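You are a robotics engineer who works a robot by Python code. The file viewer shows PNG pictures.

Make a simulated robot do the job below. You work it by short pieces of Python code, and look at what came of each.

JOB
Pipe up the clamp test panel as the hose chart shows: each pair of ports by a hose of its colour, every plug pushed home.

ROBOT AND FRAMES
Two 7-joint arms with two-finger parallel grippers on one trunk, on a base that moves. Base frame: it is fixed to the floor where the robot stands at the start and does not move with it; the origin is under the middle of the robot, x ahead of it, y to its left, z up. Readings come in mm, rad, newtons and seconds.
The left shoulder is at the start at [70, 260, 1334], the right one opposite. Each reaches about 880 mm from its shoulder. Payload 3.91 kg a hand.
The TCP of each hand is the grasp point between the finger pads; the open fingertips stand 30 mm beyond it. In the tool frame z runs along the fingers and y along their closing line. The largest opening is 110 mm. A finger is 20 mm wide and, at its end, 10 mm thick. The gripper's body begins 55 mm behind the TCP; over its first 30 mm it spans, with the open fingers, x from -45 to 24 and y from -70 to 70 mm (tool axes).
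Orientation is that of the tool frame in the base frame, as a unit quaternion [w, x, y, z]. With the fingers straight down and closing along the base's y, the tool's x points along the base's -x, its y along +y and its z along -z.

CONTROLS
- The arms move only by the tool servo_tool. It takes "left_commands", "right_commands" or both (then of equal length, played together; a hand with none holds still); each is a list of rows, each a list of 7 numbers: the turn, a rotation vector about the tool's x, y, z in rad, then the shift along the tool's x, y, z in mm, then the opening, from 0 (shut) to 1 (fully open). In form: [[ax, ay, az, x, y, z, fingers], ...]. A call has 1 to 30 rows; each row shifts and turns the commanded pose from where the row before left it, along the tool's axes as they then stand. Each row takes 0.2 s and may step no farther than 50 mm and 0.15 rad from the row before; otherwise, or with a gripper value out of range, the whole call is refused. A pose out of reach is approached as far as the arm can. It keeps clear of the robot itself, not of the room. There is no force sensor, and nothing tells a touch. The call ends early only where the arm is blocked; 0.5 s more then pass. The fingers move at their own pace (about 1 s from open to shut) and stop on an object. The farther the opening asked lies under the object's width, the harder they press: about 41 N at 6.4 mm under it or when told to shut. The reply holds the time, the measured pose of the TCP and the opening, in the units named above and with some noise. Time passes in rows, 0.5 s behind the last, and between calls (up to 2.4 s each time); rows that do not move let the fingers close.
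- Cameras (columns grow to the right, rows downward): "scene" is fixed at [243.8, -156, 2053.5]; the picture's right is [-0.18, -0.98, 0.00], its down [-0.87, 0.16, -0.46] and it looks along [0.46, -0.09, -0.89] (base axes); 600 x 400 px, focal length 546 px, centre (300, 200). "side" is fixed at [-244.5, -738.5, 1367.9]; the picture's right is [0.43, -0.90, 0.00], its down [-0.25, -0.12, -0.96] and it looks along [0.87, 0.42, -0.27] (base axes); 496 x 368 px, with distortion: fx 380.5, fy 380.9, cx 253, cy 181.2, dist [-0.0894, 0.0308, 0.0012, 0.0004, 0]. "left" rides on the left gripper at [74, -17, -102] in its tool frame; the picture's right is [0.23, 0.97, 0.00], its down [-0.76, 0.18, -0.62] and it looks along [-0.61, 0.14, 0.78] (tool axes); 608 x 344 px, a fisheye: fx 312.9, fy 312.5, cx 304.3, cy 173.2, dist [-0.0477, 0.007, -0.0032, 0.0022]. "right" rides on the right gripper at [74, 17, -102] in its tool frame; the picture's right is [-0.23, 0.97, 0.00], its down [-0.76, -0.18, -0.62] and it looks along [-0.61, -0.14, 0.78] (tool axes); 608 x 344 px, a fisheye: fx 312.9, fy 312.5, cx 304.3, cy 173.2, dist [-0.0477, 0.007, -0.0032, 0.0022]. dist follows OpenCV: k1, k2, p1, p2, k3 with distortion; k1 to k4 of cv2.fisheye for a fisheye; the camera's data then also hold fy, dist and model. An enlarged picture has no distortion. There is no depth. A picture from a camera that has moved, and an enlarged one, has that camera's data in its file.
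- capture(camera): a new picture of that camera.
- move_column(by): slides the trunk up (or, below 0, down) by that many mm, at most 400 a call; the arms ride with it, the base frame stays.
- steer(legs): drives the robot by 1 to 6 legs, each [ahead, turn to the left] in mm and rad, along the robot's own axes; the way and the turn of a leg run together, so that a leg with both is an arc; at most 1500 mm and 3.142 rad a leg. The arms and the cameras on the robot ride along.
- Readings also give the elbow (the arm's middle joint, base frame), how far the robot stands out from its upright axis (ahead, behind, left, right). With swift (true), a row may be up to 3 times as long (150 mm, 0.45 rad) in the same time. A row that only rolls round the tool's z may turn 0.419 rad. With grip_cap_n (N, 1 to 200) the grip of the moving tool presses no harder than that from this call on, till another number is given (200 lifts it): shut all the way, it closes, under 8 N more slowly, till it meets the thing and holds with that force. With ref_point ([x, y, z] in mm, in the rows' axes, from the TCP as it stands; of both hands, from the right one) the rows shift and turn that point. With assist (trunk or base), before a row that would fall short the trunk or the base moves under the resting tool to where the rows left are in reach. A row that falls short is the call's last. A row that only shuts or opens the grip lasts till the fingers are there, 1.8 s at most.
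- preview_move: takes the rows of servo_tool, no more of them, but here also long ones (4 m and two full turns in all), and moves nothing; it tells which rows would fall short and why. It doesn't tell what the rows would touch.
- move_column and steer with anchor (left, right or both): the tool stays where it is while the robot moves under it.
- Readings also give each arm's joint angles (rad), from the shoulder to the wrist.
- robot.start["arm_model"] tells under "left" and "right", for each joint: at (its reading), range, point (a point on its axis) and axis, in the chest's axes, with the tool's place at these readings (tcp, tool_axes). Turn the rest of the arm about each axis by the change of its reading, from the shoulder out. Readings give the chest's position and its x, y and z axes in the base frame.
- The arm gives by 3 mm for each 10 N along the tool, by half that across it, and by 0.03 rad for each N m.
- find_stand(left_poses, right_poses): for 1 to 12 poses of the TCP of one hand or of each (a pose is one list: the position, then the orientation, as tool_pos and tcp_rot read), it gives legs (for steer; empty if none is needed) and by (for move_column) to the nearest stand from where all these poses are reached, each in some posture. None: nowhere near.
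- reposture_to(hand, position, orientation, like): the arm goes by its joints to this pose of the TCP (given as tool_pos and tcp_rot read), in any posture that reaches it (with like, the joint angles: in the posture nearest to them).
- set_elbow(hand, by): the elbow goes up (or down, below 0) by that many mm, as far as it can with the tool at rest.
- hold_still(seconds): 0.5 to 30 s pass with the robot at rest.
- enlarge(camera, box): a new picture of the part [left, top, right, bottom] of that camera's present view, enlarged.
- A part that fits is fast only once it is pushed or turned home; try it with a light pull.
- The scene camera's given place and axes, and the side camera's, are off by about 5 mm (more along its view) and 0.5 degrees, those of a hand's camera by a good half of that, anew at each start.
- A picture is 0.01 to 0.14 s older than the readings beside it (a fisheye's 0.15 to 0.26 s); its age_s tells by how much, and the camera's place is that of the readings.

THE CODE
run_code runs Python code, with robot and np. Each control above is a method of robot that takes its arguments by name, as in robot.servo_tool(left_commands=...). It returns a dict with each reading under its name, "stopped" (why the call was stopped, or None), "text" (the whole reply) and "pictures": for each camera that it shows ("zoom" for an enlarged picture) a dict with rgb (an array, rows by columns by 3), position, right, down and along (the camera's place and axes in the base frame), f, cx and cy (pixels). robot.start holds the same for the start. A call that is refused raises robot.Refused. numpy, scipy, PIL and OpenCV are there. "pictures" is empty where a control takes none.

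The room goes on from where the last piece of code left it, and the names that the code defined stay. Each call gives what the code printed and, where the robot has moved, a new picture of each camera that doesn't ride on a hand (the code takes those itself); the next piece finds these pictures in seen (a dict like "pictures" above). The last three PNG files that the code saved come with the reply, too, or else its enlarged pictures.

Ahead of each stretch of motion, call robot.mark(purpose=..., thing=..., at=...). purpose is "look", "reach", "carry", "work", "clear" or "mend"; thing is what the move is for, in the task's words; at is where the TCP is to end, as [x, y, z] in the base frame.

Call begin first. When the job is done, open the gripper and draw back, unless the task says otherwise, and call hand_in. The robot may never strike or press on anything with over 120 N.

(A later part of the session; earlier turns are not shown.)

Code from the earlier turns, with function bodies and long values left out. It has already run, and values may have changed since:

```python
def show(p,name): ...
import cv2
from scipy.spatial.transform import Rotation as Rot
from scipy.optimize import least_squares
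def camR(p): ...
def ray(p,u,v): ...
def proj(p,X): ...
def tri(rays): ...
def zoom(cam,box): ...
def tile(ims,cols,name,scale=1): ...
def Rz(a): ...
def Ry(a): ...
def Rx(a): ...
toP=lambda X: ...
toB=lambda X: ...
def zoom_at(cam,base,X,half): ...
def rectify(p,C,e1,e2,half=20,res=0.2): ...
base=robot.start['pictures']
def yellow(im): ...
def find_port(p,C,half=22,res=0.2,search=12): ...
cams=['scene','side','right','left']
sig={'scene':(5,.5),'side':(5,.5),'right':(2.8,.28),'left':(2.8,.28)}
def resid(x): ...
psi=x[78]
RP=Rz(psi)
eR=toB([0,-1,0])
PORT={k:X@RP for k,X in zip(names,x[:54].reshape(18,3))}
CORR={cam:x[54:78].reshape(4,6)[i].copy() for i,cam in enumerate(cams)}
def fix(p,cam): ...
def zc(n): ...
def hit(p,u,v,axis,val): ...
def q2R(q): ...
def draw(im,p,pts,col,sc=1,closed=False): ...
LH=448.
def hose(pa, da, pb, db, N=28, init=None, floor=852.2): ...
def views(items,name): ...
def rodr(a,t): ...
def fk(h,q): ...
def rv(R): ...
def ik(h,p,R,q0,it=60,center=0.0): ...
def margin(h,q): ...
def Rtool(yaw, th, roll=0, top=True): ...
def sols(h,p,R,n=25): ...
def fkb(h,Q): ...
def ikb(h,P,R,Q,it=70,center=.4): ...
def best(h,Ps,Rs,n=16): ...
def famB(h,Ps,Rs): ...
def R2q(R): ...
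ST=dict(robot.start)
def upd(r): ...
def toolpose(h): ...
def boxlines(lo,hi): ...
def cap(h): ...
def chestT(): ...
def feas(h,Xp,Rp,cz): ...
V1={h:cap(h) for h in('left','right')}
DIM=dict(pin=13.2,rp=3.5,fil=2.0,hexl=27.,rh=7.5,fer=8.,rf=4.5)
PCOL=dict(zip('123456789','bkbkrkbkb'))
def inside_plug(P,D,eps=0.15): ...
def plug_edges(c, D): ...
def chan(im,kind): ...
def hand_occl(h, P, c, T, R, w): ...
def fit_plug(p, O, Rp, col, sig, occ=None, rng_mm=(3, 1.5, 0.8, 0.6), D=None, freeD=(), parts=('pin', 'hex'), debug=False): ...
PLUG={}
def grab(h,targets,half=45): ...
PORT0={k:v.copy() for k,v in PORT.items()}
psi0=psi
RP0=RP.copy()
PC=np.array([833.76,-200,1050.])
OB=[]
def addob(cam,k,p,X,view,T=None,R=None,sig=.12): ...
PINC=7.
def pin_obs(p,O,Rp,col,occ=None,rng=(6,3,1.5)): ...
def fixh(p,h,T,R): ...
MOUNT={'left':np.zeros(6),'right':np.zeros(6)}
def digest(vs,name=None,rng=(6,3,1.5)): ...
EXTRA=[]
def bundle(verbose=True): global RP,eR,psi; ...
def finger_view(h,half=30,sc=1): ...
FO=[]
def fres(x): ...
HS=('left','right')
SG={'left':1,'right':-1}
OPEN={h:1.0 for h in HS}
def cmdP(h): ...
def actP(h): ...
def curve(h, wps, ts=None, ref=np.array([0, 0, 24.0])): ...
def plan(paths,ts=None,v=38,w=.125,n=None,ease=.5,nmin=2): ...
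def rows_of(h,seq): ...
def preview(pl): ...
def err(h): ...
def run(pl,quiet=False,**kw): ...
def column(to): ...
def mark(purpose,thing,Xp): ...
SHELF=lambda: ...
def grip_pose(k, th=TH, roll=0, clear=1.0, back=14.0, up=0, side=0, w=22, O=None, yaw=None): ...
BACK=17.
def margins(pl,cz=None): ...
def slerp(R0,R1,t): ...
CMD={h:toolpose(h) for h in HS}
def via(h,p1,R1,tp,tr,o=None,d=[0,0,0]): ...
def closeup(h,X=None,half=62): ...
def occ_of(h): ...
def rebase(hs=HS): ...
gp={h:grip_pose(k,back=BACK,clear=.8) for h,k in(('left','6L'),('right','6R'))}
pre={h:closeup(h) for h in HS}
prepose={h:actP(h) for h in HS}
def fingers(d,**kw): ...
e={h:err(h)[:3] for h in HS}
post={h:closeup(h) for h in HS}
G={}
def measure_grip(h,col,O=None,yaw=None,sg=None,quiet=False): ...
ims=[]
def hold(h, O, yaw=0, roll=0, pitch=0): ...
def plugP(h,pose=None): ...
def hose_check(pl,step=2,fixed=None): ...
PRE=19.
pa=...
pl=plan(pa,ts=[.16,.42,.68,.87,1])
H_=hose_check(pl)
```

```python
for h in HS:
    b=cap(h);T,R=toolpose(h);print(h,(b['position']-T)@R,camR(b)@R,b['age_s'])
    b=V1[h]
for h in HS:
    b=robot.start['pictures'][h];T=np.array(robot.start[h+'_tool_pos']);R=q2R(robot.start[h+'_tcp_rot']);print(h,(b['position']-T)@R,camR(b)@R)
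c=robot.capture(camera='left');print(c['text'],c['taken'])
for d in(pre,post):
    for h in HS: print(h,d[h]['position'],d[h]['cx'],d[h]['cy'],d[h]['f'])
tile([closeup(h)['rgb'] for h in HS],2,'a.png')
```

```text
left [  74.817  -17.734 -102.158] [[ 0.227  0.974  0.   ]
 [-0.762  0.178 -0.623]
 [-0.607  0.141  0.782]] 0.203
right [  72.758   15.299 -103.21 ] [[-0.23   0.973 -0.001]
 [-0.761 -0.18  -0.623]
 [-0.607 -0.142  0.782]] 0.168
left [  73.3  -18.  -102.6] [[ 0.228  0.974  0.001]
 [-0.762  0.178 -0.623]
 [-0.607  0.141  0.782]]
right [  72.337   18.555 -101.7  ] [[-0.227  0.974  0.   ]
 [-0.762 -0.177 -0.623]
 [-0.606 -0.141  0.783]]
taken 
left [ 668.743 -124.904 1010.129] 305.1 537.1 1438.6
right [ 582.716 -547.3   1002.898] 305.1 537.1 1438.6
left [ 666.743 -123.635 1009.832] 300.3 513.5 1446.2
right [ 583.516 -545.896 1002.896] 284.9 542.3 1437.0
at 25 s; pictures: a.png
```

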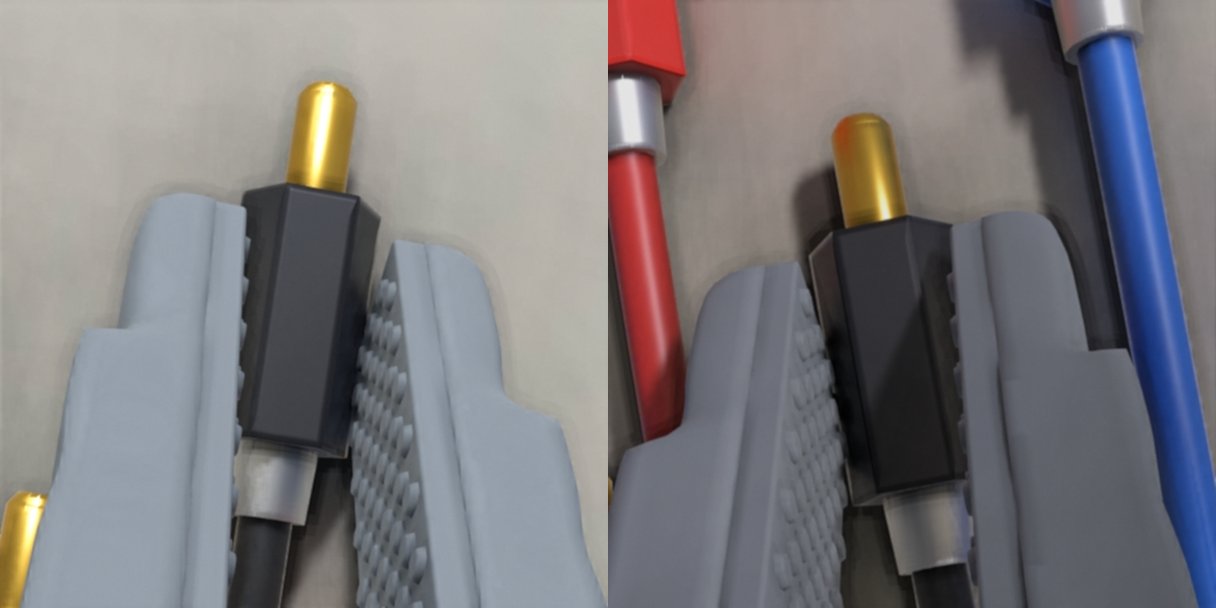

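```python
seenv={}
for o in OB:
    if o['view'] and o['view'] not in seenv: seenv[o['view']]=o
for k in sorted(seenv): o=seenv[k];print(k,(o['o']-o['T'])@o['R'],' base offset vs nominal',o['o']-o['T']-o['R']@[74,-17*SG[o['cam']],-102])
c,Rc=chestT()
for h in HS:
    t,Rt,pts,ax=fk(h,ST[h+'_joint angles']);T,R=toolpose(h);b=cap(h);print(h,'fk-reading',c+Rc@t-T,'cam-reading',b['position']-T-R@[74,-17*SG[h],-102])
for h in HS:
    p,R=prepose[h];T=toB(p);R=RP@R;print(h,'pre',(pre[h]['position']-T)@R-MOUNT[h][:3])
```

```text
left0 [  73.3  -18.  -102.6]  base offset vs nominal [ 0.7 -1.   0.6]
left17.8 [  74.871  -16.474 -102.949]  base offset vs nominal [-0.006 -0.53   1.287]
left19.1 [  73.879  -17.63  -102.806]  base offset vs nominal [-0.706  0.57   0.487]
left23.2 [  73.46   -17.819 -102.917]  base offset vs nominal [-1.018 -0.818  0.312]
right0 [  72.337   18.555 -101.7  ]  base offset vs nominal [ 1.666  1.552 -0.3  ]
right17.8 [  74.081   17.129 -101.506]  base offset vs nominal [ 0.314 -0.29  -0.291]
right19.1 [  74.581   18.704 -101.427]  base offset vs nominal [ 0.014 -1.89   0.009]
right23.2 [  73.269   16.497 -101.948]  base offset vs nominal [ 0.596  0.391 -0.53 ]
left fk-reading [-0.682  0.228  0.57 ] cam-reading [-0.617  0.642  0.661]
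right fk-reading [-1.087 -1.394  0.415] cam-reading [2.026 1.338 0.071]
left pre [  72.522  -17.06  -103.003]
right pre [  72.884   17.042 -102.079]
at 25 s; pictures: none, as the robot has not moved
```

```python
for nm,C in(('red',[724.5,-473,857]),('blue',[674,-470,857])):
    a=[rectify(d['right'],toB(C),eR,toB([-1,0,0]),7,.1).astype(np.float32).mean(-1) for d in(pre,post)]
    Wm=np.eye(2,3,dtype=np.float32);cc,Wm=cv2.findTransformECC(a[0],a[1],Wm,cv2.MOTION_TRANSLATION);print(nm,cc,Wm[:,2]*.1)
for h in HS: print(h,np.degrees(rv(camR(post[h]).T@camR(pre[h]))),post[h]['position']-pre[h]['position'])
# the plugs of the other hoses, seen now, against the adjusted model
for v in grab('left',[k for k in PLUG if k[1]=='L' and k[0]!='6'])+grab('right',[k for k in PLUG if k[1]=='R' and k[0]!='6']):
    h=v['cam'];k=v['k'];o=pin_obs(fixh(v['p'],h,v['T'],v['R']),toB(PLUG[k][0]),RP@Rz(PLUG[k][1]),PCOL[k[0]],occ=occ_of(h),rng=(2.5,1.2))
    if o: print(k,toP(o['O'])-PLUG[k][0])
```

```text
red 0.8070614451168167 [-1.056 -1.469]
blue 0.9951080272246827 [-0.968 -0.534]
left [0.079 0.064 0.659] [-2.     1.269 -0.297]
right [-0.008 -0.044 -0.103] [ 0.8    1.404 -0.002]
1L [-1.237  1.659 -0.777]
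4L [-1.565  1.248 -0.303]
8L [-0.937  0.947  0.453]
1R [0.791 1.598 0.278]
3R [ 1.323  1.45  -0.081]
5R [ 1.718  1.606 -0.527]
7R [ 1.743  1.084 -0.797]
8R [ 1.365  1.368 -0.721]
9R [ 1.243  0.972 -1.123]
at 25 s; pictures: 253_zoom.png, 254_zoom.png, 255_zoom.png
```

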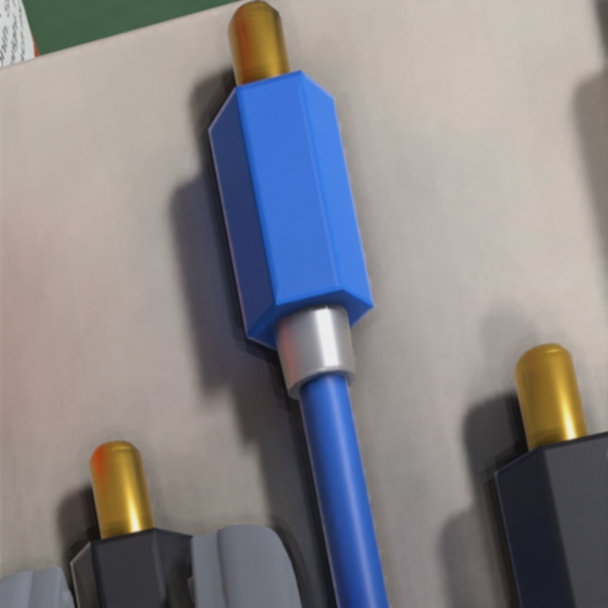

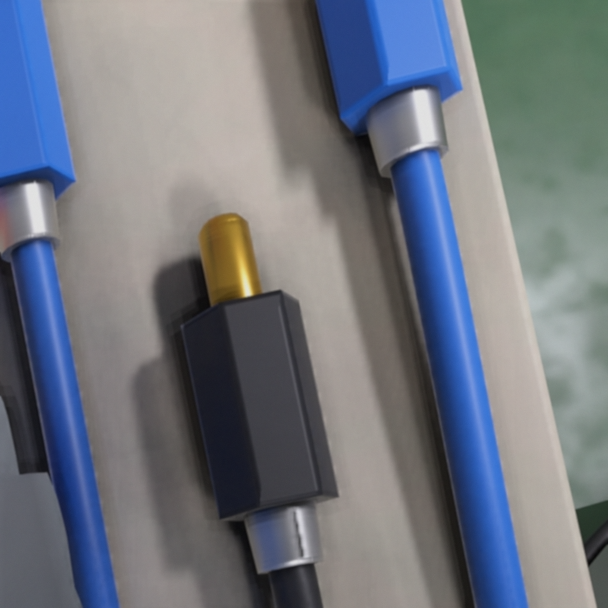

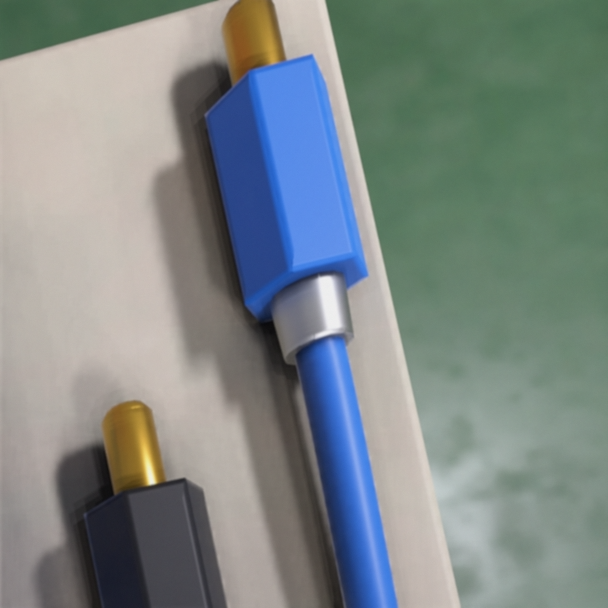

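```python
NOMP={h:np.array([74,-17.*SG[h],-102]) for h in HS};NOMA={}
for h in HS:
    A=np.array([[.2276*SG[h],.9737,0],[-.7618,.1784*SG[h],-.6228],[-.6065,.1414*SG[h],.7824]]);u,s,vt=np.linalg.svd(A);NOMA[h]=u@vt
def toolfromcam(p,h):
    u,s,vt=np.linalg.svd(camR(p));R=(u@vt).T@NOMA[h];return np.array(p['position'])-R@NOMP[h],R
FO2=[]
for i,o,d,X in FO:
    h=cams[i];Rr=seenv[h+'17.8']['R'];FO2.append((i,NOMP[h],(Rr@d)@toolfromcam(V1[h],h)[1],X))
FO=FO2
for o in OB:
    if o['view'] and not o.get('avg'): o['o']=(o['o']+o['T']+o['R']@NOMP[o['cam']])/2;o['avg']=True
import inspect
VS=np.array([.55,.55,.35,.0012,.0012,.0012])
def bundle(verbose=True):
    global RP,psi,eR
    pk=list(PLUG);vw=sorted({o['view'] for o in OB if o['view']});n0=29+2*len(pk);keys=list(PORT0)+pk
    ci=np.array([cams.index(o['cam']) for o in OB]);Rt=np.array([o['R'] if o['R'] is not None else np.eye(3) for o in OB]);vi=np.array([vw.index(o['view']) if o['view'] else len(vw) for o in OB])
    Oo=np.array([o['o'] for o in OB]);Dd=np.array([o['d'] for o in OB]);Sg=np.array([o['sig'] for o in OB]);ki=np.array([keys.index(o['k']) for o in OB]);PP=np.array(list(PORT0.values()))-PC
    def unpack(x): return np.vstack([RP0@PC+x[1:4]+PP@Rz(psi0+x[0]).T,np.c_[x[29:n0].reshape(-1,2),np.full(len(pk),x[4])]])
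    def res(x):
        c=x[5:29].reshape(4,6);vv=x[n0:].reshape(-1,6);dv=np.vstack([vv,np.zeros(6)])[vi]
        e=np.cross(unpack(x)[ki]-Oo-np.einsum('nij,nj->ni',Rt,c[ci,:3])-dv[:,:3],Rot.from_rotvec(np.einsum('nij,nj->ni',Rt,c[ci,3:])+dv[:,3:]).apply(Dd))/Sg[:,None]
        r=[(e/np.sqrt(np.sqrt(1+(e**2).sum(1)/6))[:,None]).ravel()]
        for i,cam in enumerate(cams): r+=[c[i,:3]/(sig[cam][0]/1.4),c[i,3:]/np.radians(sig[cam][1]/1.4)]
        return np.concatenate(r+[(vv/VS).ravel()]+[f(x) for f in EXTRA])
    x0=np.zeros(n0+6*len(vw));x0[4]=856
    for i,k in enumerate(pk): x0[29+2*i:31+2*i]=toB(PLUG[k][0]+PINC*Rz(PLUG[k][1])[:,0])[:2]
    S=least_squares(res,x0,x_scale='jac');x=S.x;sd=np.sqrt(np.diag(np.linalg.inv(S.jac.T@S.jac)));pts=dict(zip(keys,unpack(x)))
    psi=psi0+x[0];RP=Rz(psi);eR=toB([0,-1,0])
    for k in PORT: PORT[k]=toP(pts[k])
    for k in pk: PLUG[k][0]=toP(pts[k])-PINC*Rz(PLUG[k][1])[:,0]
    c=x[5:29].reshape(4,6)
    for i,cam in enumerate(cams): (MOUNT if i>1 else CORR)[cam]=c[i].copy()
    e=np.linalg.norm(S.fun[:3*len(OB)].reshape(-1,3),axis=1)
    if verbose:
        print('n',len(OB),'rms',np.sqrt((e**2).mean()).round(2),'yaw',np.degrees(psi).round(3),'2B',PORT['2B'],'sd',sd[1:4],'plug z',x[4].round(2),sd[4].round(2))
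        print(c*[1,1,1,57.3,57.3,57.3]);print([(o['cam'],o['k'],o['view'],round(a,1)) for o,a in zip(OB,e) if a>2.5])
        if verbose>1: print(np.c_[x[n0:].reshape(-1,6)*[1,1,1,1e3,1e3,1e3]],vw)
def repose(p,h,T,R):
    # the picture's camera, placed by the tool pose T,R and the calibrated mount
    q=dict(p);c=MOUNT[h];q['position']=T+R@(NOMP[h]+c[:3]);A=R@Rot.from_rotvec(c[3:]).as_matrix()@NOMA[h].T
    q['right'],q['down'],q['along']=A.T;return q
GONE={'6L','6R'};USED=set();LOC={}
def localize(h,ports=True,plugs=True,name=None,keep=False,maxd=330,quiet=False):
    b=cap(h);Tc,Rc=toolfromcam(b,h);Tr,Rr=toolpose(h);T0=(Tc+Tr)/2;R0=Rc;bf=repose(b,h,T0,R0);w=ST[h+'_gripper_width'];obs=[];ims=[]
    held=[T0+R0@(G[h][0]+a*G[h][1][:,0]) for a in np.arange(-35,14,3)] if h in G else []
    for k in [k for k in PORT if ports and k not in USED]+[k for k in PLUG if plugs and k not in GONE]:
        X=toB(PORT[k]) if k in PORT else toB(PLUG[k][0]+PINC*Rz(PLUG[k][1])[:,0]);c=(X-bf['position'])@camR(bf).T;dist=np.linalg.norm(c)
        if c[2]<20 or dist>maxd: continue
        u,v=proj(bf,X)[0];d=(X-bf['position'])/dist
        if not(12<u<596 and 12<v<332) or hand_occl(h,X[None],bf['position'],T0,R0,w)[0]: continue
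        if k in PORT and toP(d)[0]<.17: continue
        if any(np.linalg.norm(np.cross(Y-bf['position'],d))<6 for Y in held): continue
        z=zoom_at(h,bf,X if k in PORT else X-14*RP@Rz(PLUG[k][1])[:,0],max(45,(34 if k in PLUG else 20)*313/dist));pf=repose(z,h,T0,R0)
        if k in PORT:
            Y,s,im=find_port(pf,X,search=8)
            if s<.68: continue
            ims.append(cv2.resize(im,(200,200)))
        else:
            o=pin_obs(pf,toB(PLUG[k][0]),RP@Rz(PLUG[k][1]),PCOL[k[0]],occ=lambda X,c:hand_occl(h,X,c,T0,R0,w),rng=(2.5,1.2))
            if not o or o['rms']>.25: continue
            Y=o['X'];ims.append(o['im'][50:250,50:250])
        d=Y-pf['position'];obs.append((k,X,d/np.linalg.norm(d)))
        if keep:
            u,v=proj(pf,Y)[0];oo,dd=ray(z,u,v);OB.append(dict(cam=h,k=k,o=T0+R0@NOMP[h],d=dd,view=h+str(ST['time']),T=T0,R=R0,sig=.12,avg=True))
    cp=bf['position']
    def res(x):
        r=[x/VS]
        for k,X,d in obs:
            e=np.cross(X-cp-x[:3],Rot.from_rotvec(x[3:]).apply(d))/(.1 if k in PORT else .18);r.append(e/np.sqrt(np.sqrt(1+e@e/4)))
        return np.concatenate(r)
    S=least_squares(res,np.zeros(6),x_scale=VS);x=S.x;Rd=Rot.from_rotvec(x[3:]).as_matrix();T=cp+x[:3]+Rd@(T0-cp);R=Rd@R0
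    LOC[h]=(T,R,ST['time'])
    if not quiet:
        pc,Rc_=cmdP(h);print(h,'seen',[(o[0],round(float(np.linalg.norm(S.fun[6+3*i:9+3*i])),1)) for i,o in enumerate(obs)],'\n   loc-reading',np.round(toP(T-Tr),2),'loc-cam',np.round(toP(T-Tc),2),'loc-cmd',np.round(toP(T+R@[0,0,24])-pc-Rc_@[0,0,24],2),np.round(np.degrees(rv(RP.T@R@Rc_.T)),2),'sd',np.round(np.sqrt(np.diag(np.linalg.inv(S.jac.T@S.jac)))[:3],2))
    if name and ims: tile(ims,8,name)
    return T,R
def bestpose(h):
    return LOC[h][:2] if h in LOC and LOC[h][2]==ST['time'] else toolpose(h)
def locP(h): T,R=bestpose(h);return toP(T),RP.T@R
def closeup(h,X=None,half=62):
    T,R=bestpose(h);b=repose(cap(h),h,T,R);return repose(zoom_at(h,b,T+R@[0,0,27] if X is None else X,half),h,T,R)
def occ_of(h):
    T,R=bestpose(h);w=ST[h+'_gripper_width'];return lambda X,c:hand_occl(h,X,c,T,R,w)
def measure_grip(h,col,O=None,yaw=None,sg=None,quiet=False):
    T,R=bestpose(h)
    if O is not None:
        a=np.cross(R[:,1],[0,0,1.]);a/=np.linalg.norm(a);a*=np.sign(a@(RP@Rz(yaw)[:,0]));Rp=np.c_[a,np.cross([0,0,1.],a),[0,0,1.]]
        Ob=toB(O);Ob=Ob-Rp[:,1]*((Ob-T)@R[:,1])/(Rp[:,1]@R[:,1]);sg=sg or [3,1,.02,.05,.002,.015]
    else:
        Ob=T+R@G[h][0];Rp=R@G[h][1];sg=sg or [2,1,.02,.1,.002,.015]
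    p=closeup(h);o=fit_plug(p,Ob,Rp,col,sg,occ=occ_of(h),rng_mm=(2.5,1.2,.6,.5))
    g=((o['O']-T)@R,R.T@o['R'])
    if not quiet: print(h,'plug in tool',g[0],'axis',g[1][:,0],'fit',np.round(o['x'][:3],2),np.round(np.degrees(o['x'][3:]),1),o['n'],round(o['rms'],2))
    return g,o
bundle(2)
for h in HS: localize(h,keep=True,maxd=420)
bundle(2)
for h,k in(('left','6L'),('right','6R')):
    localize(h,maxd=420);G[h],o=measure_grip(h,'k',*PLUG[k])
tile([closeup(h)['rgb'] for h in HS],2,'a.png',.5)
```

```text
n 144 rms 0.72 yaw -12.255 2B [ 831.284 -133.662  958.749] sd [0.284 0.29  0.463] plug z 855.76 0.47
[[ 0.008  1.767 -0.993 -0.423 -0.173  0.539]
 [ 1.059 -1.205 -2.577  0.213  0.124  0.195]
 [-0.722 -0.918  1.659 -0.279  0.037  0.035]
 [ 3.714 -2.176 -4.197 -0.361 -0.07  -0.04 ]]
[]
[[-0.176 -0.15  -0.127  0.407  0.344 -0.43 ]
 [ 0.635  0.25  -0.316 -0.351  0.088  0.137]
 [-0.124  0.98   0.317  0.48  -0.079  0.661]
 [ 0.112 -0.897  0.22  -0.393  0.033 -0.551]
 [-0.266  0.007 -0.065  1.111  0.341 -0.278]
 [-0.275  0.344 -0.059  0.554  0.257  0.491]
 [-0.01  -0.373 -0.267 -0.947  0.325  0.058]
 [ 0.079 -0.174  0.331 -0.372 -0.684  0.077]] ['left0', 'left17.8', 'left19.1', 'left23.2', 'right0', 'right17.8', 'right19.1', 'right23.2']
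left seen [('1L', 1.3), ('3L', 1.3), ('4L', 0.7), ('8L', 0.4), ('9L', 0.7)] 
   loc-reading [ 0.32 -1.01  0.95] loc-cam [ 1.11 -1.46  0.3 ] loc-cmd [-1.05 -1.98  1.27] [-0.23 -0.1   0.38] sd [0.22 0.2  0.18]
right seen [('1R', 0.7), ('3R', 0.5), ('5R', 1.8), ('8R', 0.5)] 
   loc-reading [0.23 0.33 0.49] loc-cam [-1.52 -1.5   0.42] loc-cmd [ 1.45 -0.84  1.33] [ 0.1  -0.05 -0.15] sd [0.23 0.22 0.21]
n 153 rms 0.75 yaw -12.215 2B [ 831.094 -133.967  958.641] sd [0.255 0.261 0.45 ] plug z 855.6 0.46
[[-0.175  1.621 -1.08  -0.421 -0.175  0.581]
 [ 1.226 -1.606 -2.651  0.21   0.125  0.232]
 [-0.667 -0.882  1.68  -0.253  0.035  0.002]
 [ 3.734 -2.21  -4.353 -0.36  -0.083 -0.053]]
[]
[[-0.185 -0.136 -0.203  0.595  0.757 -0.248]
 [ 0.634  0.397 -0.437 -0.001  0.284  0.505]
 [-0.116  1.119  0.182  0.824  0.063  1.043]
 [ 0.042 -0.598  0.051 -0.172  0.384 -0.136]
 [ 0.207 -0.918  0.478 -0.804 -0.76  -1.136]
 [-0.221  0.067 -0.093  1.389  0.329 -0.247]
 [-0.151  0.496 -0.182  0.677  0.274  0.537]
 [ 0.102 -0.209 -0.376 -0.879  0.332  0.052]
 [ 0.272 -0.037  0.201 -0.141 -0.742  0.061]
 [-0.609 -0.183  0.414 -0.471  0.113  0.256]] ['left0', 'left17.8', 'left19.1', 'left23.2', 'left25.1', 'right0', 'right17.8', 'right19.1', 'right23.2', 'right25.1']
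left seen [('1L', 0.9), ('3L', 0.7), ('4L', 0.6), ('8L', 0.3), ('9L', 0.3)] 
   loc-reading [ 0.15 -0.72  0.74] loc-cam [ 0.94 -1.17  0.09] loc-cmd [-1.23 -1.69  1.07] [-0.23 -0.08  0.4 ] sd [0.21 0.2  0.18]
left plug in tool [ 7.644 -0.663 38.8  ] axis [ 0.746 -0.002  0.666] fit [ 0.01  0.66 -0.  ] [ 0.  -0.   0.1] 39 0.15
right seen [('1R', 0.6), ('3R', 0.4), ('5R', 1.5), ('8R', 0.3)] 
   loc-reading [0.37 0.54 0.37] loc-cam [-1.39 -1.29  0.3 ] loc-cmd [ 1.58 -0.63  1.21] [ 0.11 -0.05 -0.15] sd [0.23 0.22 0.21]
right plug in tool [ 6.403 -0.23  37.817] axis [ 0.745 -0.003  0.668] fit [ 0.21  0.23 -0.  ] [ 0.2 -0.   0.2] 37 0.12
at 25 s; pictures: a.png
```

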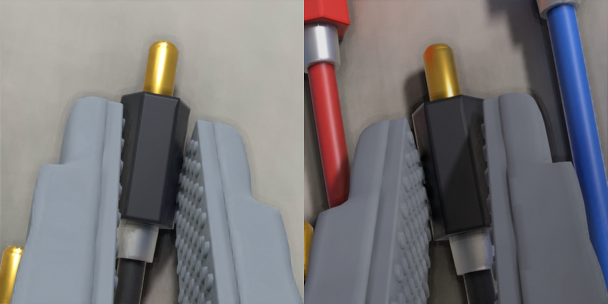

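```python
def plan(paths,ts=None,v=42,w=.135,n=None,acc=10.,end=4.,start=5.):
    gs={h:curve(h,wp,(ts.get(h) if isinstance(ts,dict) else ts)) for h,wp in paths.items()}
    u=np.linspace(0,1,241);D={h:[g(t) for t in u] for h,g in gs.items()}
    ds=np.max([[max(np.linalg.norm(b[0]-a[0]),v/w*np.linalg.norm(rv(a[1].T@b[1])),.3*abs(b[2]-a[2])) for a,b in zip(s,s[1:])] for s in D.values()],0)+1e-6
    s=np.r_[0,np.cumsum(ds)];m=(s[1:]+s[:-1])/2
    sp=np.minimum(v,np.minimum(np.sqrt(start**2+2*acc*m),np.sqrt(end**2+2*acc*(s[-1]-m))));tt=np.r_[0,np.cumsum(ds/sp)]
    N=n or max(1,int(np.ceil(tt[-1])));uu=np.interp(np.arange(1,N+1)/N*tt[-1],tt,u)
    return {h:[g(t) for t in uu] for h,g in gs.items()}
pa={'left':[(*hold('left',[706,60,890],83),0),(*hold('left',[728,45,975],42),0),(*hold('left',[735,45,1070],6),0),(*hold('left',[739,55,1088],0),0),(*hold('left',[740,55,1090],0),0)],
 'right':[(*hold('right',[706,-450,890],-83),0),(*hold('right',[728,-398,975],-42),0),(*hold('right',[748,-240,1020],-6),0),(*hold('right',PORT['2B']+[-48,-5,6],0),0),(*hold('right',PORT['2B']-[PRE,0,0]),0)]}
pl=plan(pa,ts=[.16,.42,.68,.89,1]);t=preview(pl);print(len(pl['left']),t)
if t.startswith('every'):
    mark('carry','black hose, plug for port 2B',pa['right'][-1][0]);run(pl)
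    tile([cap(h)['rgb'] for h in HS],1,'a.png',1.5)
    tile([closeup(h)['rgb'] for h in HS],2,'b.png')
```

```text
19 every row is in reach
left rows 19 t 29.3 err [ 0.41  0.29 -0.42 -0.48  0.25 -0.01] w 13.8 q [ 0.48 -0.19  0.32  1.92 -0.77 -1.66 -2.75] chest z 1390.5
right rows 19 t 29.3 err [ 2.69 -2.6   1.24  0.01 -0.2   0.23] w 14.0 q [ 0.96 -0.1  -1.21  0.95 -0.38 -1.13 -1.57] chest z 1390.5
at 29 s; pictures: scene, side, a.png, b.png
```

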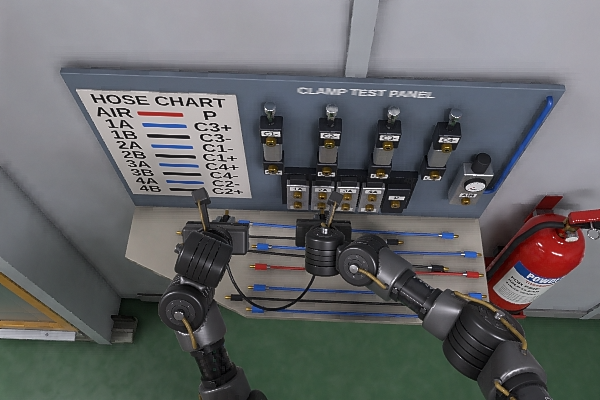

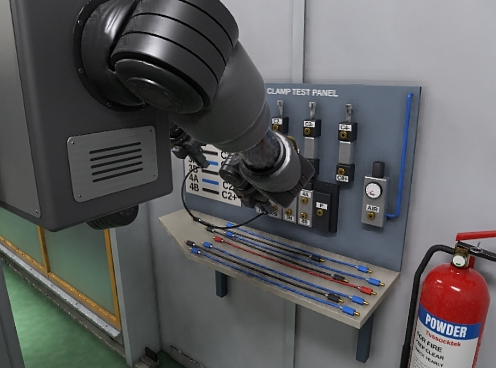

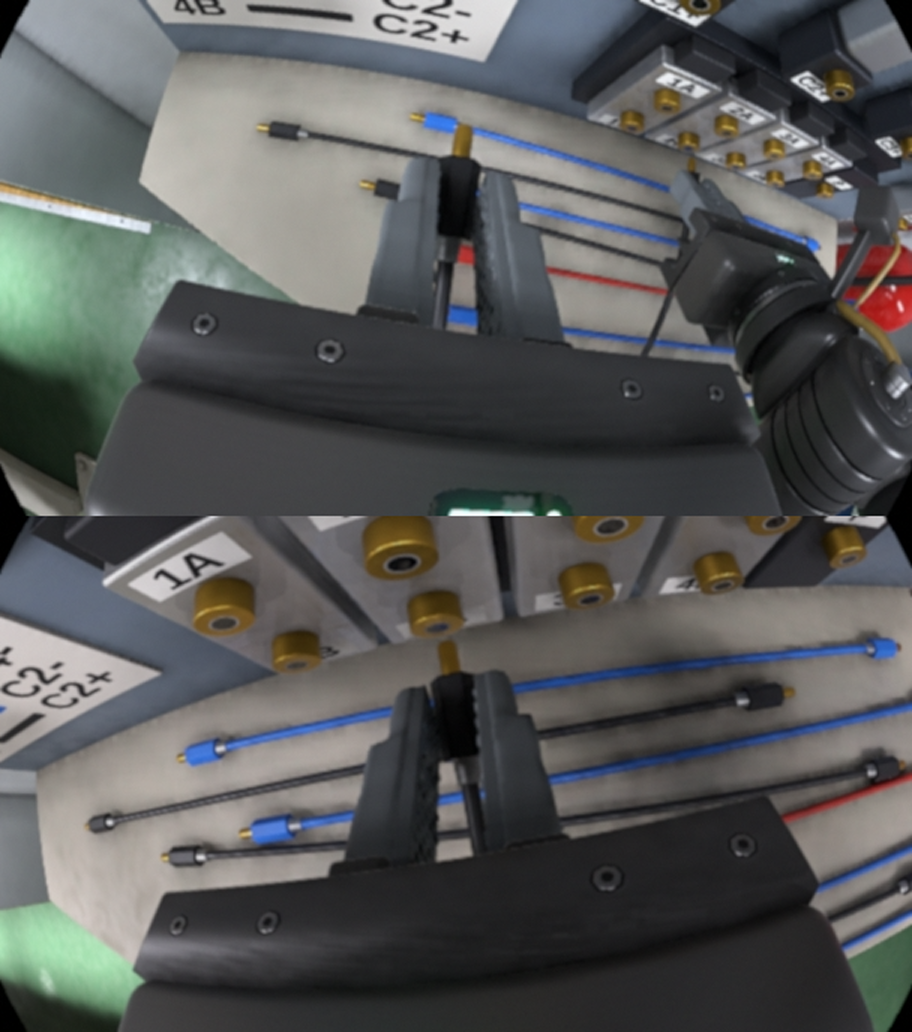

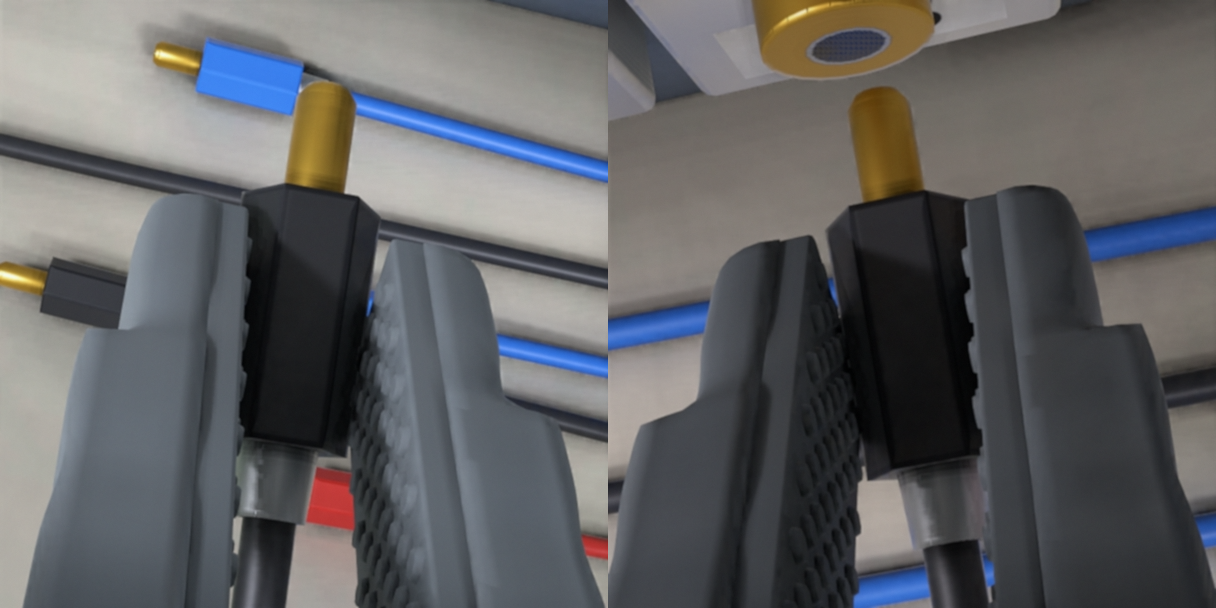

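```python
def offset(h,k):
    O,a=plugP(h,locP(h));print('  ',h,'front-port',np.round(O-PORT[k],2),'tip',np.round(O+DIM['pin']*a-PORT[k],2),'axis deg (y,z)',np.round(np.degrees(a[1:]),1));return O-PORT[k],a
for h in HS: localize(h,keep=True,maxd=420,name='a.png' if h=='right' else 'c.png')
bundle()
for h in HS:
    localize(h,maxd=420);g,o=measure_grip(h,'k')
offset('right','2B')
def cross_view(h,k,cam):
    O,a=plugP(h,locP(h));T,R=bestpose(h);Rp=R@G[h][1]
    if cam in HS: p=closeup(cam,toB(O+8*a),45)
    else: p=fix(zoom_at(cam,fix(base[cam],cam),toB(O+8*a),{'scene':50,'side':42}[cam]),cam)
    im=p['rgb'].copy();P,N,Tn,Kd=plug_edges((p['position']-toB(O))@Rp,DIM)
    for u in proj(p,toB(O)+P@Rp.T): cv2.circle(im,tuple(np.round((u-.5)*16).astype(int)),10,(0,255,0),-1,cv2.LINE_AA,4)
    an=np.linspace(0,2*np.pi,30);draw(im,p,toB(PORT[k]+4.7*np.c_[an*0,np.cos(an),np.sin(an)]),(255,0,0))
    c=proj(p,toB(O+8*a))[0].astype(int);s=int(p['f']/np.linalg.norm(p['position']-toB(O))*25)
    im=np.pad(im,((s,s),(s,s),(0,0)));return cv2.resize(im[c[1]:c[1]+2*s,c[0]:c[0]+2*s],(500,500),interpolation=cv2.INTER_CUBIC)
tile([cross_view('right','2B',c) for c in('left','right','side','scene')],4,'b.png')
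```

```text
left seen [('C2+', 0.3), ('1A', 1.3), ('1L', 1.4), ('4L', 1.3)] 
   loc-reading [-0.91  0.95 -0.19] loc-cam [ 0.28  1.02 -1.69] loc-cmd [-0.53  1.33 -0.64] [-0.37  0.38  0.19] sd [0.28 0.34 0.17]
right seen [('1A', 1.8), ('2A', 1.0), ('3A', 1.2), ('3B', 1.1), ('1L', 2.1), ('3L', 0.8), ('4L', 0.8)] 
   loc-reading [-3.16  0.52  0.53] loc-cam [-2.3  -0.37 -0.06] loc-cmd [-0.47 -2.12  1.77] [-0.02 -0.22  0.12] sd [0.16 0.13 0.14]
n 164 rms 0.79 yaw -12.244 2B [ 831.533 -133.648  958.697] sd [0.237 0.237 0.444] plug z 855.7 0.45
[[ 0.331  1.671 -0.856 -0.419 -0.166  0.557]
 [ 1.487 -1.461 -2.367  0.216  0.139  0.213]
 [-0.995 -0.933  1.322 -0.3    0.113  0.065]
 [ 3.733 -2.147 -4.113 -0.346 -0.111 -0.051]]
[]
left seen [('C2+', 0.2), ('1A', 1.0), ('1L', 0.6), ('4L', 0.8)] 
   loc-reading [-0.67  0.86  0.01] loc-cam [ 0.52  0.93 -1.5 ] loc-cmd [-0.28  1.24 -0.44] [-0.39  0.36  0.19] sd [0.28 0.33 0.16]
left plug in tool [ 7.591 -0.598 38.753] axis [ 0.746 -0.005  0.666] fit [-0.07 -0.07 -0.  ] [ 0.6 -0.   0.2] 39 0.1
right seen [('1A', 0.9), ('2A', 0.4), ('3B', 1.5), ('1L', 1.0), ('3L', 0.4), ('4L', 0.9), ('2R', 0.8)] 
   loc-reading [-2.55  0.4   0.62] loc-cam [-1.7  -0.49  0.03] loc-cmd [ 0.13 -2.23  1.86] [-0.04 -0.19  0.2 ] sd [0.16 0.11 0.11]
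right plug in tool [ 6.263 -0.187 37.692] axis [ 0.745 -0.     0.668] fit [-0.19 -0.04 -0.  ] [ 2.3 -0.  -0.2] 38 0.11
   right front-port [-19.22  -2.09   1.85] tip [-6.32 -2.04  1.89] axis deg (y,z) [0.2 0.2]
at 29 s; pictures: c.png, a.png, b.png
```

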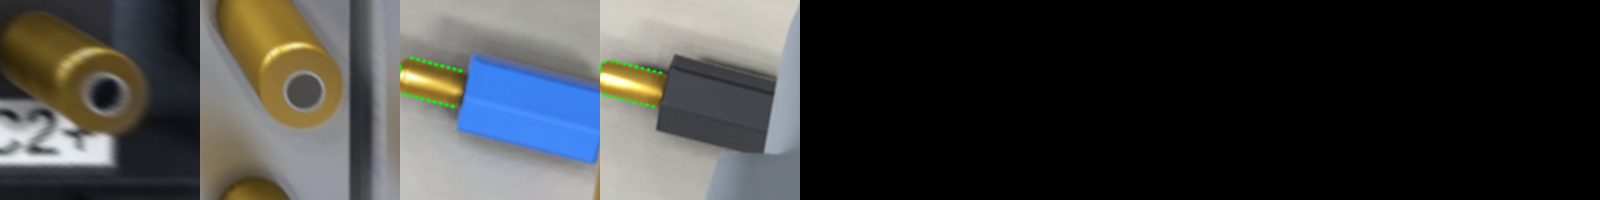

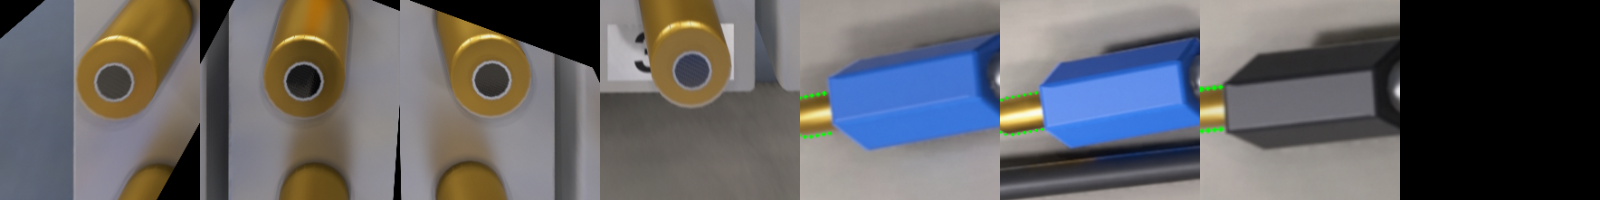

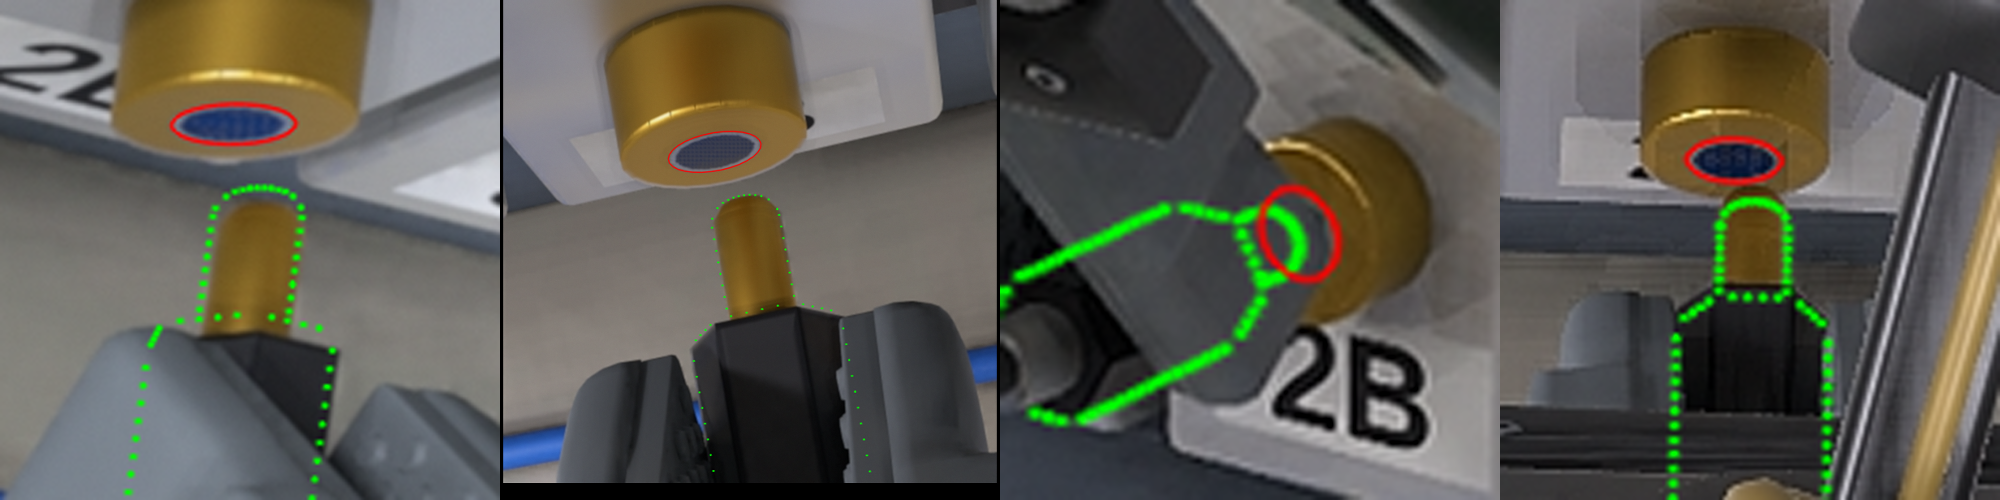

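```python
upd(robot.hold_still(seconds=1.0));print(ST['time'],[np.round(err(h),2) for h in HS],ST['chest position'],ST['chest axes'])
for h in HS: localize(h,maxd=420)
offset('right','2B')
tile([cross_view('right','2B',c) for c in('left','right','side','scene')],4,'b.png')
```

```text
30.3 [array([ 0.3 ,  0.4 , -0.62, -0.56,  0.24,  0.2 ]), array([ 3.03, -2.6 ,  1.38, -0.04, -0.35,  0.08])] [54.7, -227.6, 1390.5] [[0.9851, -0.1718, -0.0002], [0.1718, 0.9851, -0.0001], [0.0003, 0.0, 1.0]]
left seen [('C2+', 0.2), ('1A', 1.1), ('1L', 0.5), ('4L', 1.0)] 
   loc-reading [-0.74  0.67  0.31] loc-cam [ 0.36  0.64 -1.3 ] loc-cmd [-0.48  1.11 -0.34] [-0.43  0.35  0.2 ] sd [0.28 0.33 0.16]
right seen [('1A', 0.2), ('2A', 0.2), ('3B', 0.7), ('1L', 0.7), ('3L', 0.6), ('4L', 0.7), ('2R', 0.2)] 
   loc-reading [-0.61  0.72  0.38] loc-cam [ 0.26 -0.18 -0.12] loc-cmd [ 2.39 -1.83  1.73] [ 0.02 -0.25  0.16] sd [0.15 0.1  0.11]
   right front-port [-16.96  -1.71   1.73] tip [-4.06 -1.66  1.79] axis deg (y,z) [0.2 0.2]
at 30 s; pictures: scene, side, b.png
```

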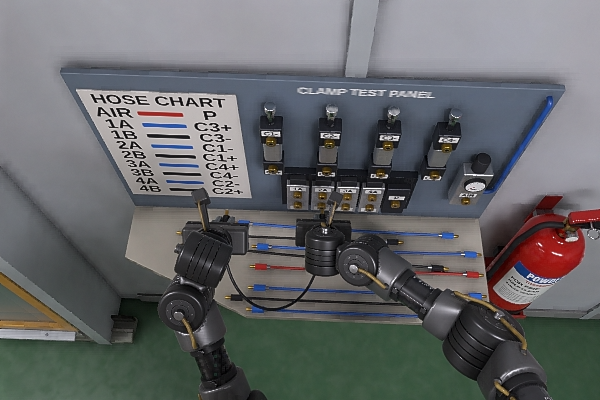

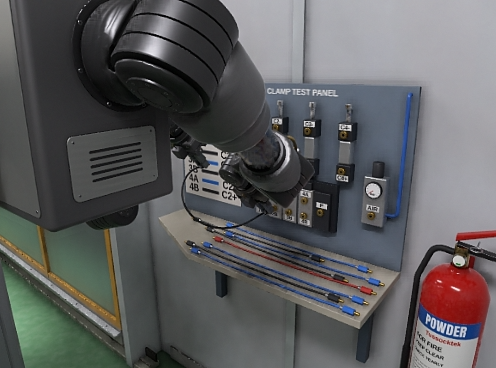

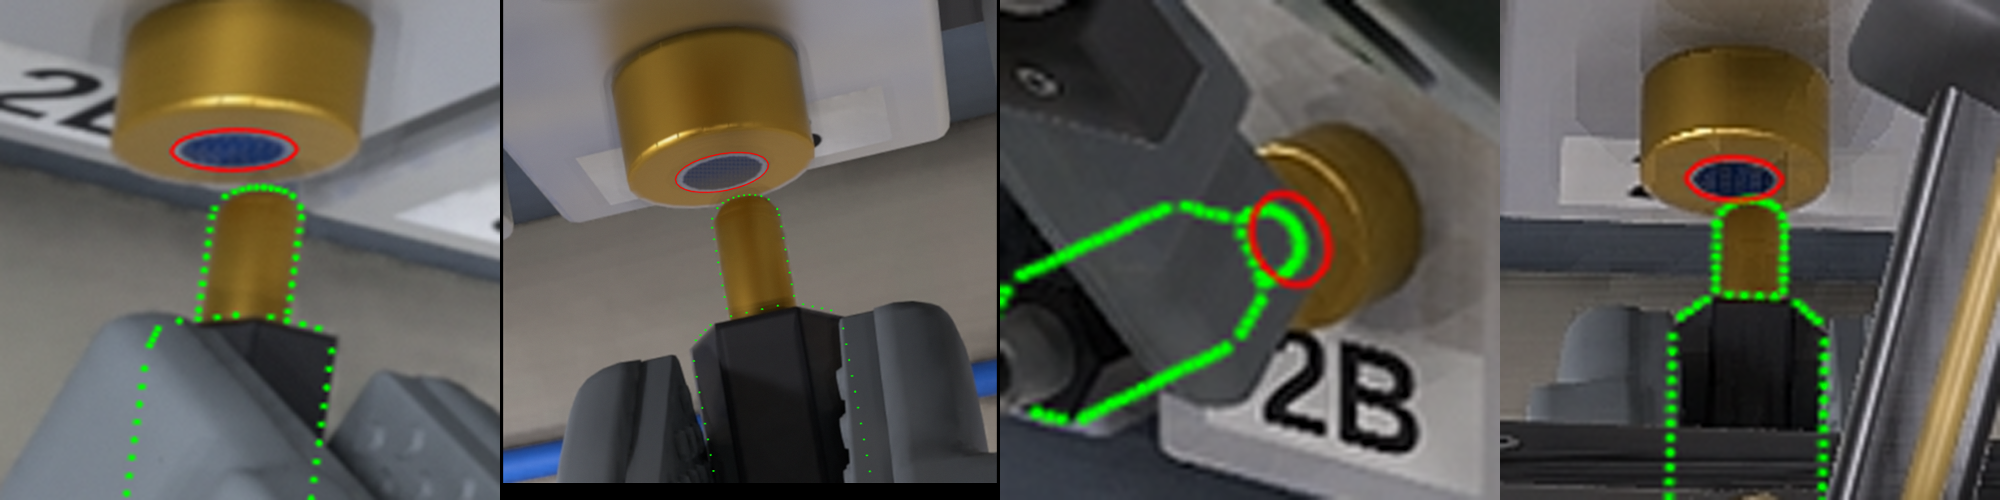

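```python
OB[:]=[o for o in OB if o['view'] not in('right29.3','left29.3')]
for h in HS: localize(h,keep=True,maxd=420,quiet=True)
bundle();localize('right');g,o=measure_grip('right','k');G['right']=g;d,a=offset('right','2B')
def shift(h,ds,o=None,**kw):
    p,R=cmdP(h);o=OPEN[h]*110 if o is None else o
    return run({h:[(p+np.array(d,float),R,o) for d in ds]},**kw)
mark('work','plug into port 2B',cmdP('right')[0]-d)
c=np.array([-14.2-d[0],-d[1],-d[2]]);shift('right',[c,c])
localize('right');d,a=offset('right','2B')
tile([cross_view('right','2B',c) for c in('left','right','scene')],3,'b.png')
```

```text
n 164 rms 0.78 yaw -12.236 2B [ 831.312 -133.81   958.706] sd [0.237 0.237 0.444] plug z 855.69 0.45
[[ 0.081  1.571 -0.903 -0.418 -0.168  0.564]
 [ 1.323 -1.558 -2.397  0.215  0.137  0.218]
 [-0.858 -0.887  1.497 -0.281  0.1    0.054]
 [ 3.708 -2.168 -4.217 -0.349 -0.107 -0.052]]
[]
right seen [('1A', 0.5), ('2A', 0.3), ('3A', 0.5), ('3B', 0.4), ('3L', 0.7), ('2R', 0.1)] 
   loc-reading [-0.98  0.66  0.38] loc-cam [-0.11 -0.23 -0.13] loc-cmd [ 2.01 -1.89  1.72] [ 0.01 -0.23  0.17] sd [0.14 0.11 0.11]
right plug in tool [ 6.354 -0.157 37.773] axis [ 0.745 -0.     0.668] fit [-0.07 -0.07  0.  ] [ 1.6 -0.  -0.2] 36 0.14
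   right front-port [-17.2   -1.78   1.71] tip [-4.3  -1.78  1.77] axis deg (y,z) [0.  0.2]
right rows 2 t 30.8 err [ 3.02 -1.86  1.95 -0.1  -0.21  0.19] w 14.0 q [ 0.96 -0.12 -1.22  0.92 -0.37 -1.11 -1.57] chest z 1390.5
right seen [('1A', 0.5), ('2A', 0.5), ('3A', 0.7), ('4A', 0.5), ('3B', 0.1), ('3L', 0.1), ('2R', 1.7)] 
   loc-reading [-2.09  0.19 -0.46] loc-cam [-0.91 -0.4  -0.52] loc-cmd [ 0.93 -1.68  1.49] [-0.02 -0.19  0.1 ] sd [0.12 0.12 0.09]
   right front-port [-15.29   0.19  -0.24] tip [-2.39  0.18 -0.2 ] axis deg (y,z) [-0.1  0.2]
at 31 s; pictures: scene, side, b.png
```

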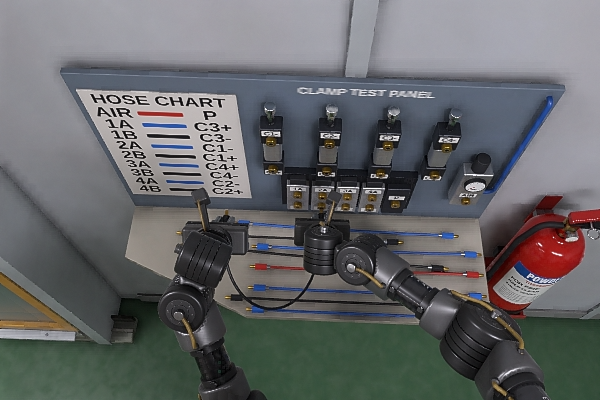

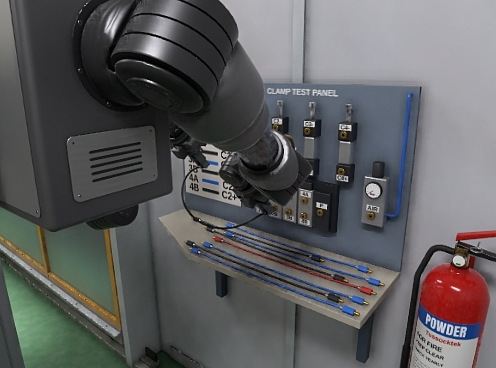

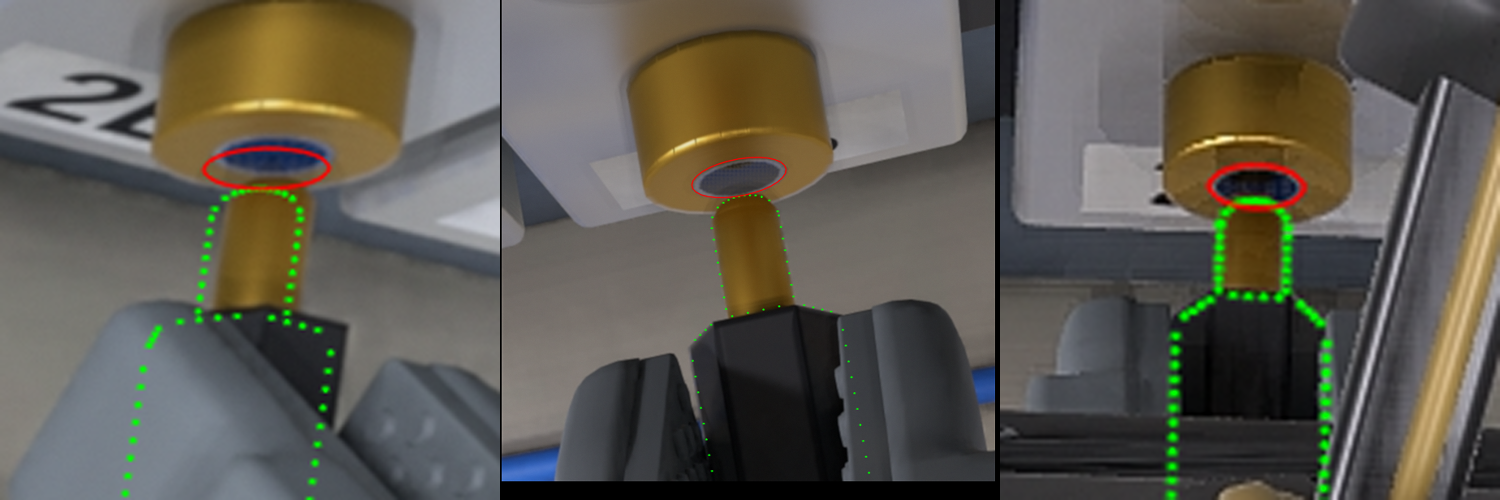

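```python
shift('right',[[a,-.2,.3] for a in(4,8,12,16.3,16.3,16.3)])
USED.add('2B');localize('right');g,o=measure_grip('right','k');d,a=offset('right','2B')
tile([cross_view('right','2B',c) for c in('left','right','scene')]+[closeup('right')['rgb']],4,'b.png')
```

```text
right rows 6 t 32.1 err [-3.26 -1.87  1.12 -0.25  0.24  0.14] w 14.0 q [ 0.98 -0.15 -1.21  0.82 -0.37 -1.06 -1.59] chest z 1390.3
right seen [('2A', 0.5), ('3A', 1.0), ('3L', 0.1), ('2R', 0.6)] 
   loc-reading [-0.46  0.29  0.12] loc-cam [ 0.1  -1.06  0.28] loc-cmd [-3.74 -1.56  1.23] [-0.16  0.3   0.11] sd [0.16 0.12 0.15]
right plug in tool [ 6.284 -0.174 37.71 ] axis [ 0.745 -0.001  0.668] fit [-0.09  0.02 -0.  ] [-0.2 -0.   0. ] 14 0.05
   right front-port [-3.71  0.1  -0.32] tip [ 9.19  0.09 -0.39] axis deg (y,z) [-0.  -0.3]
at 32 s; pictures: scene, side
```

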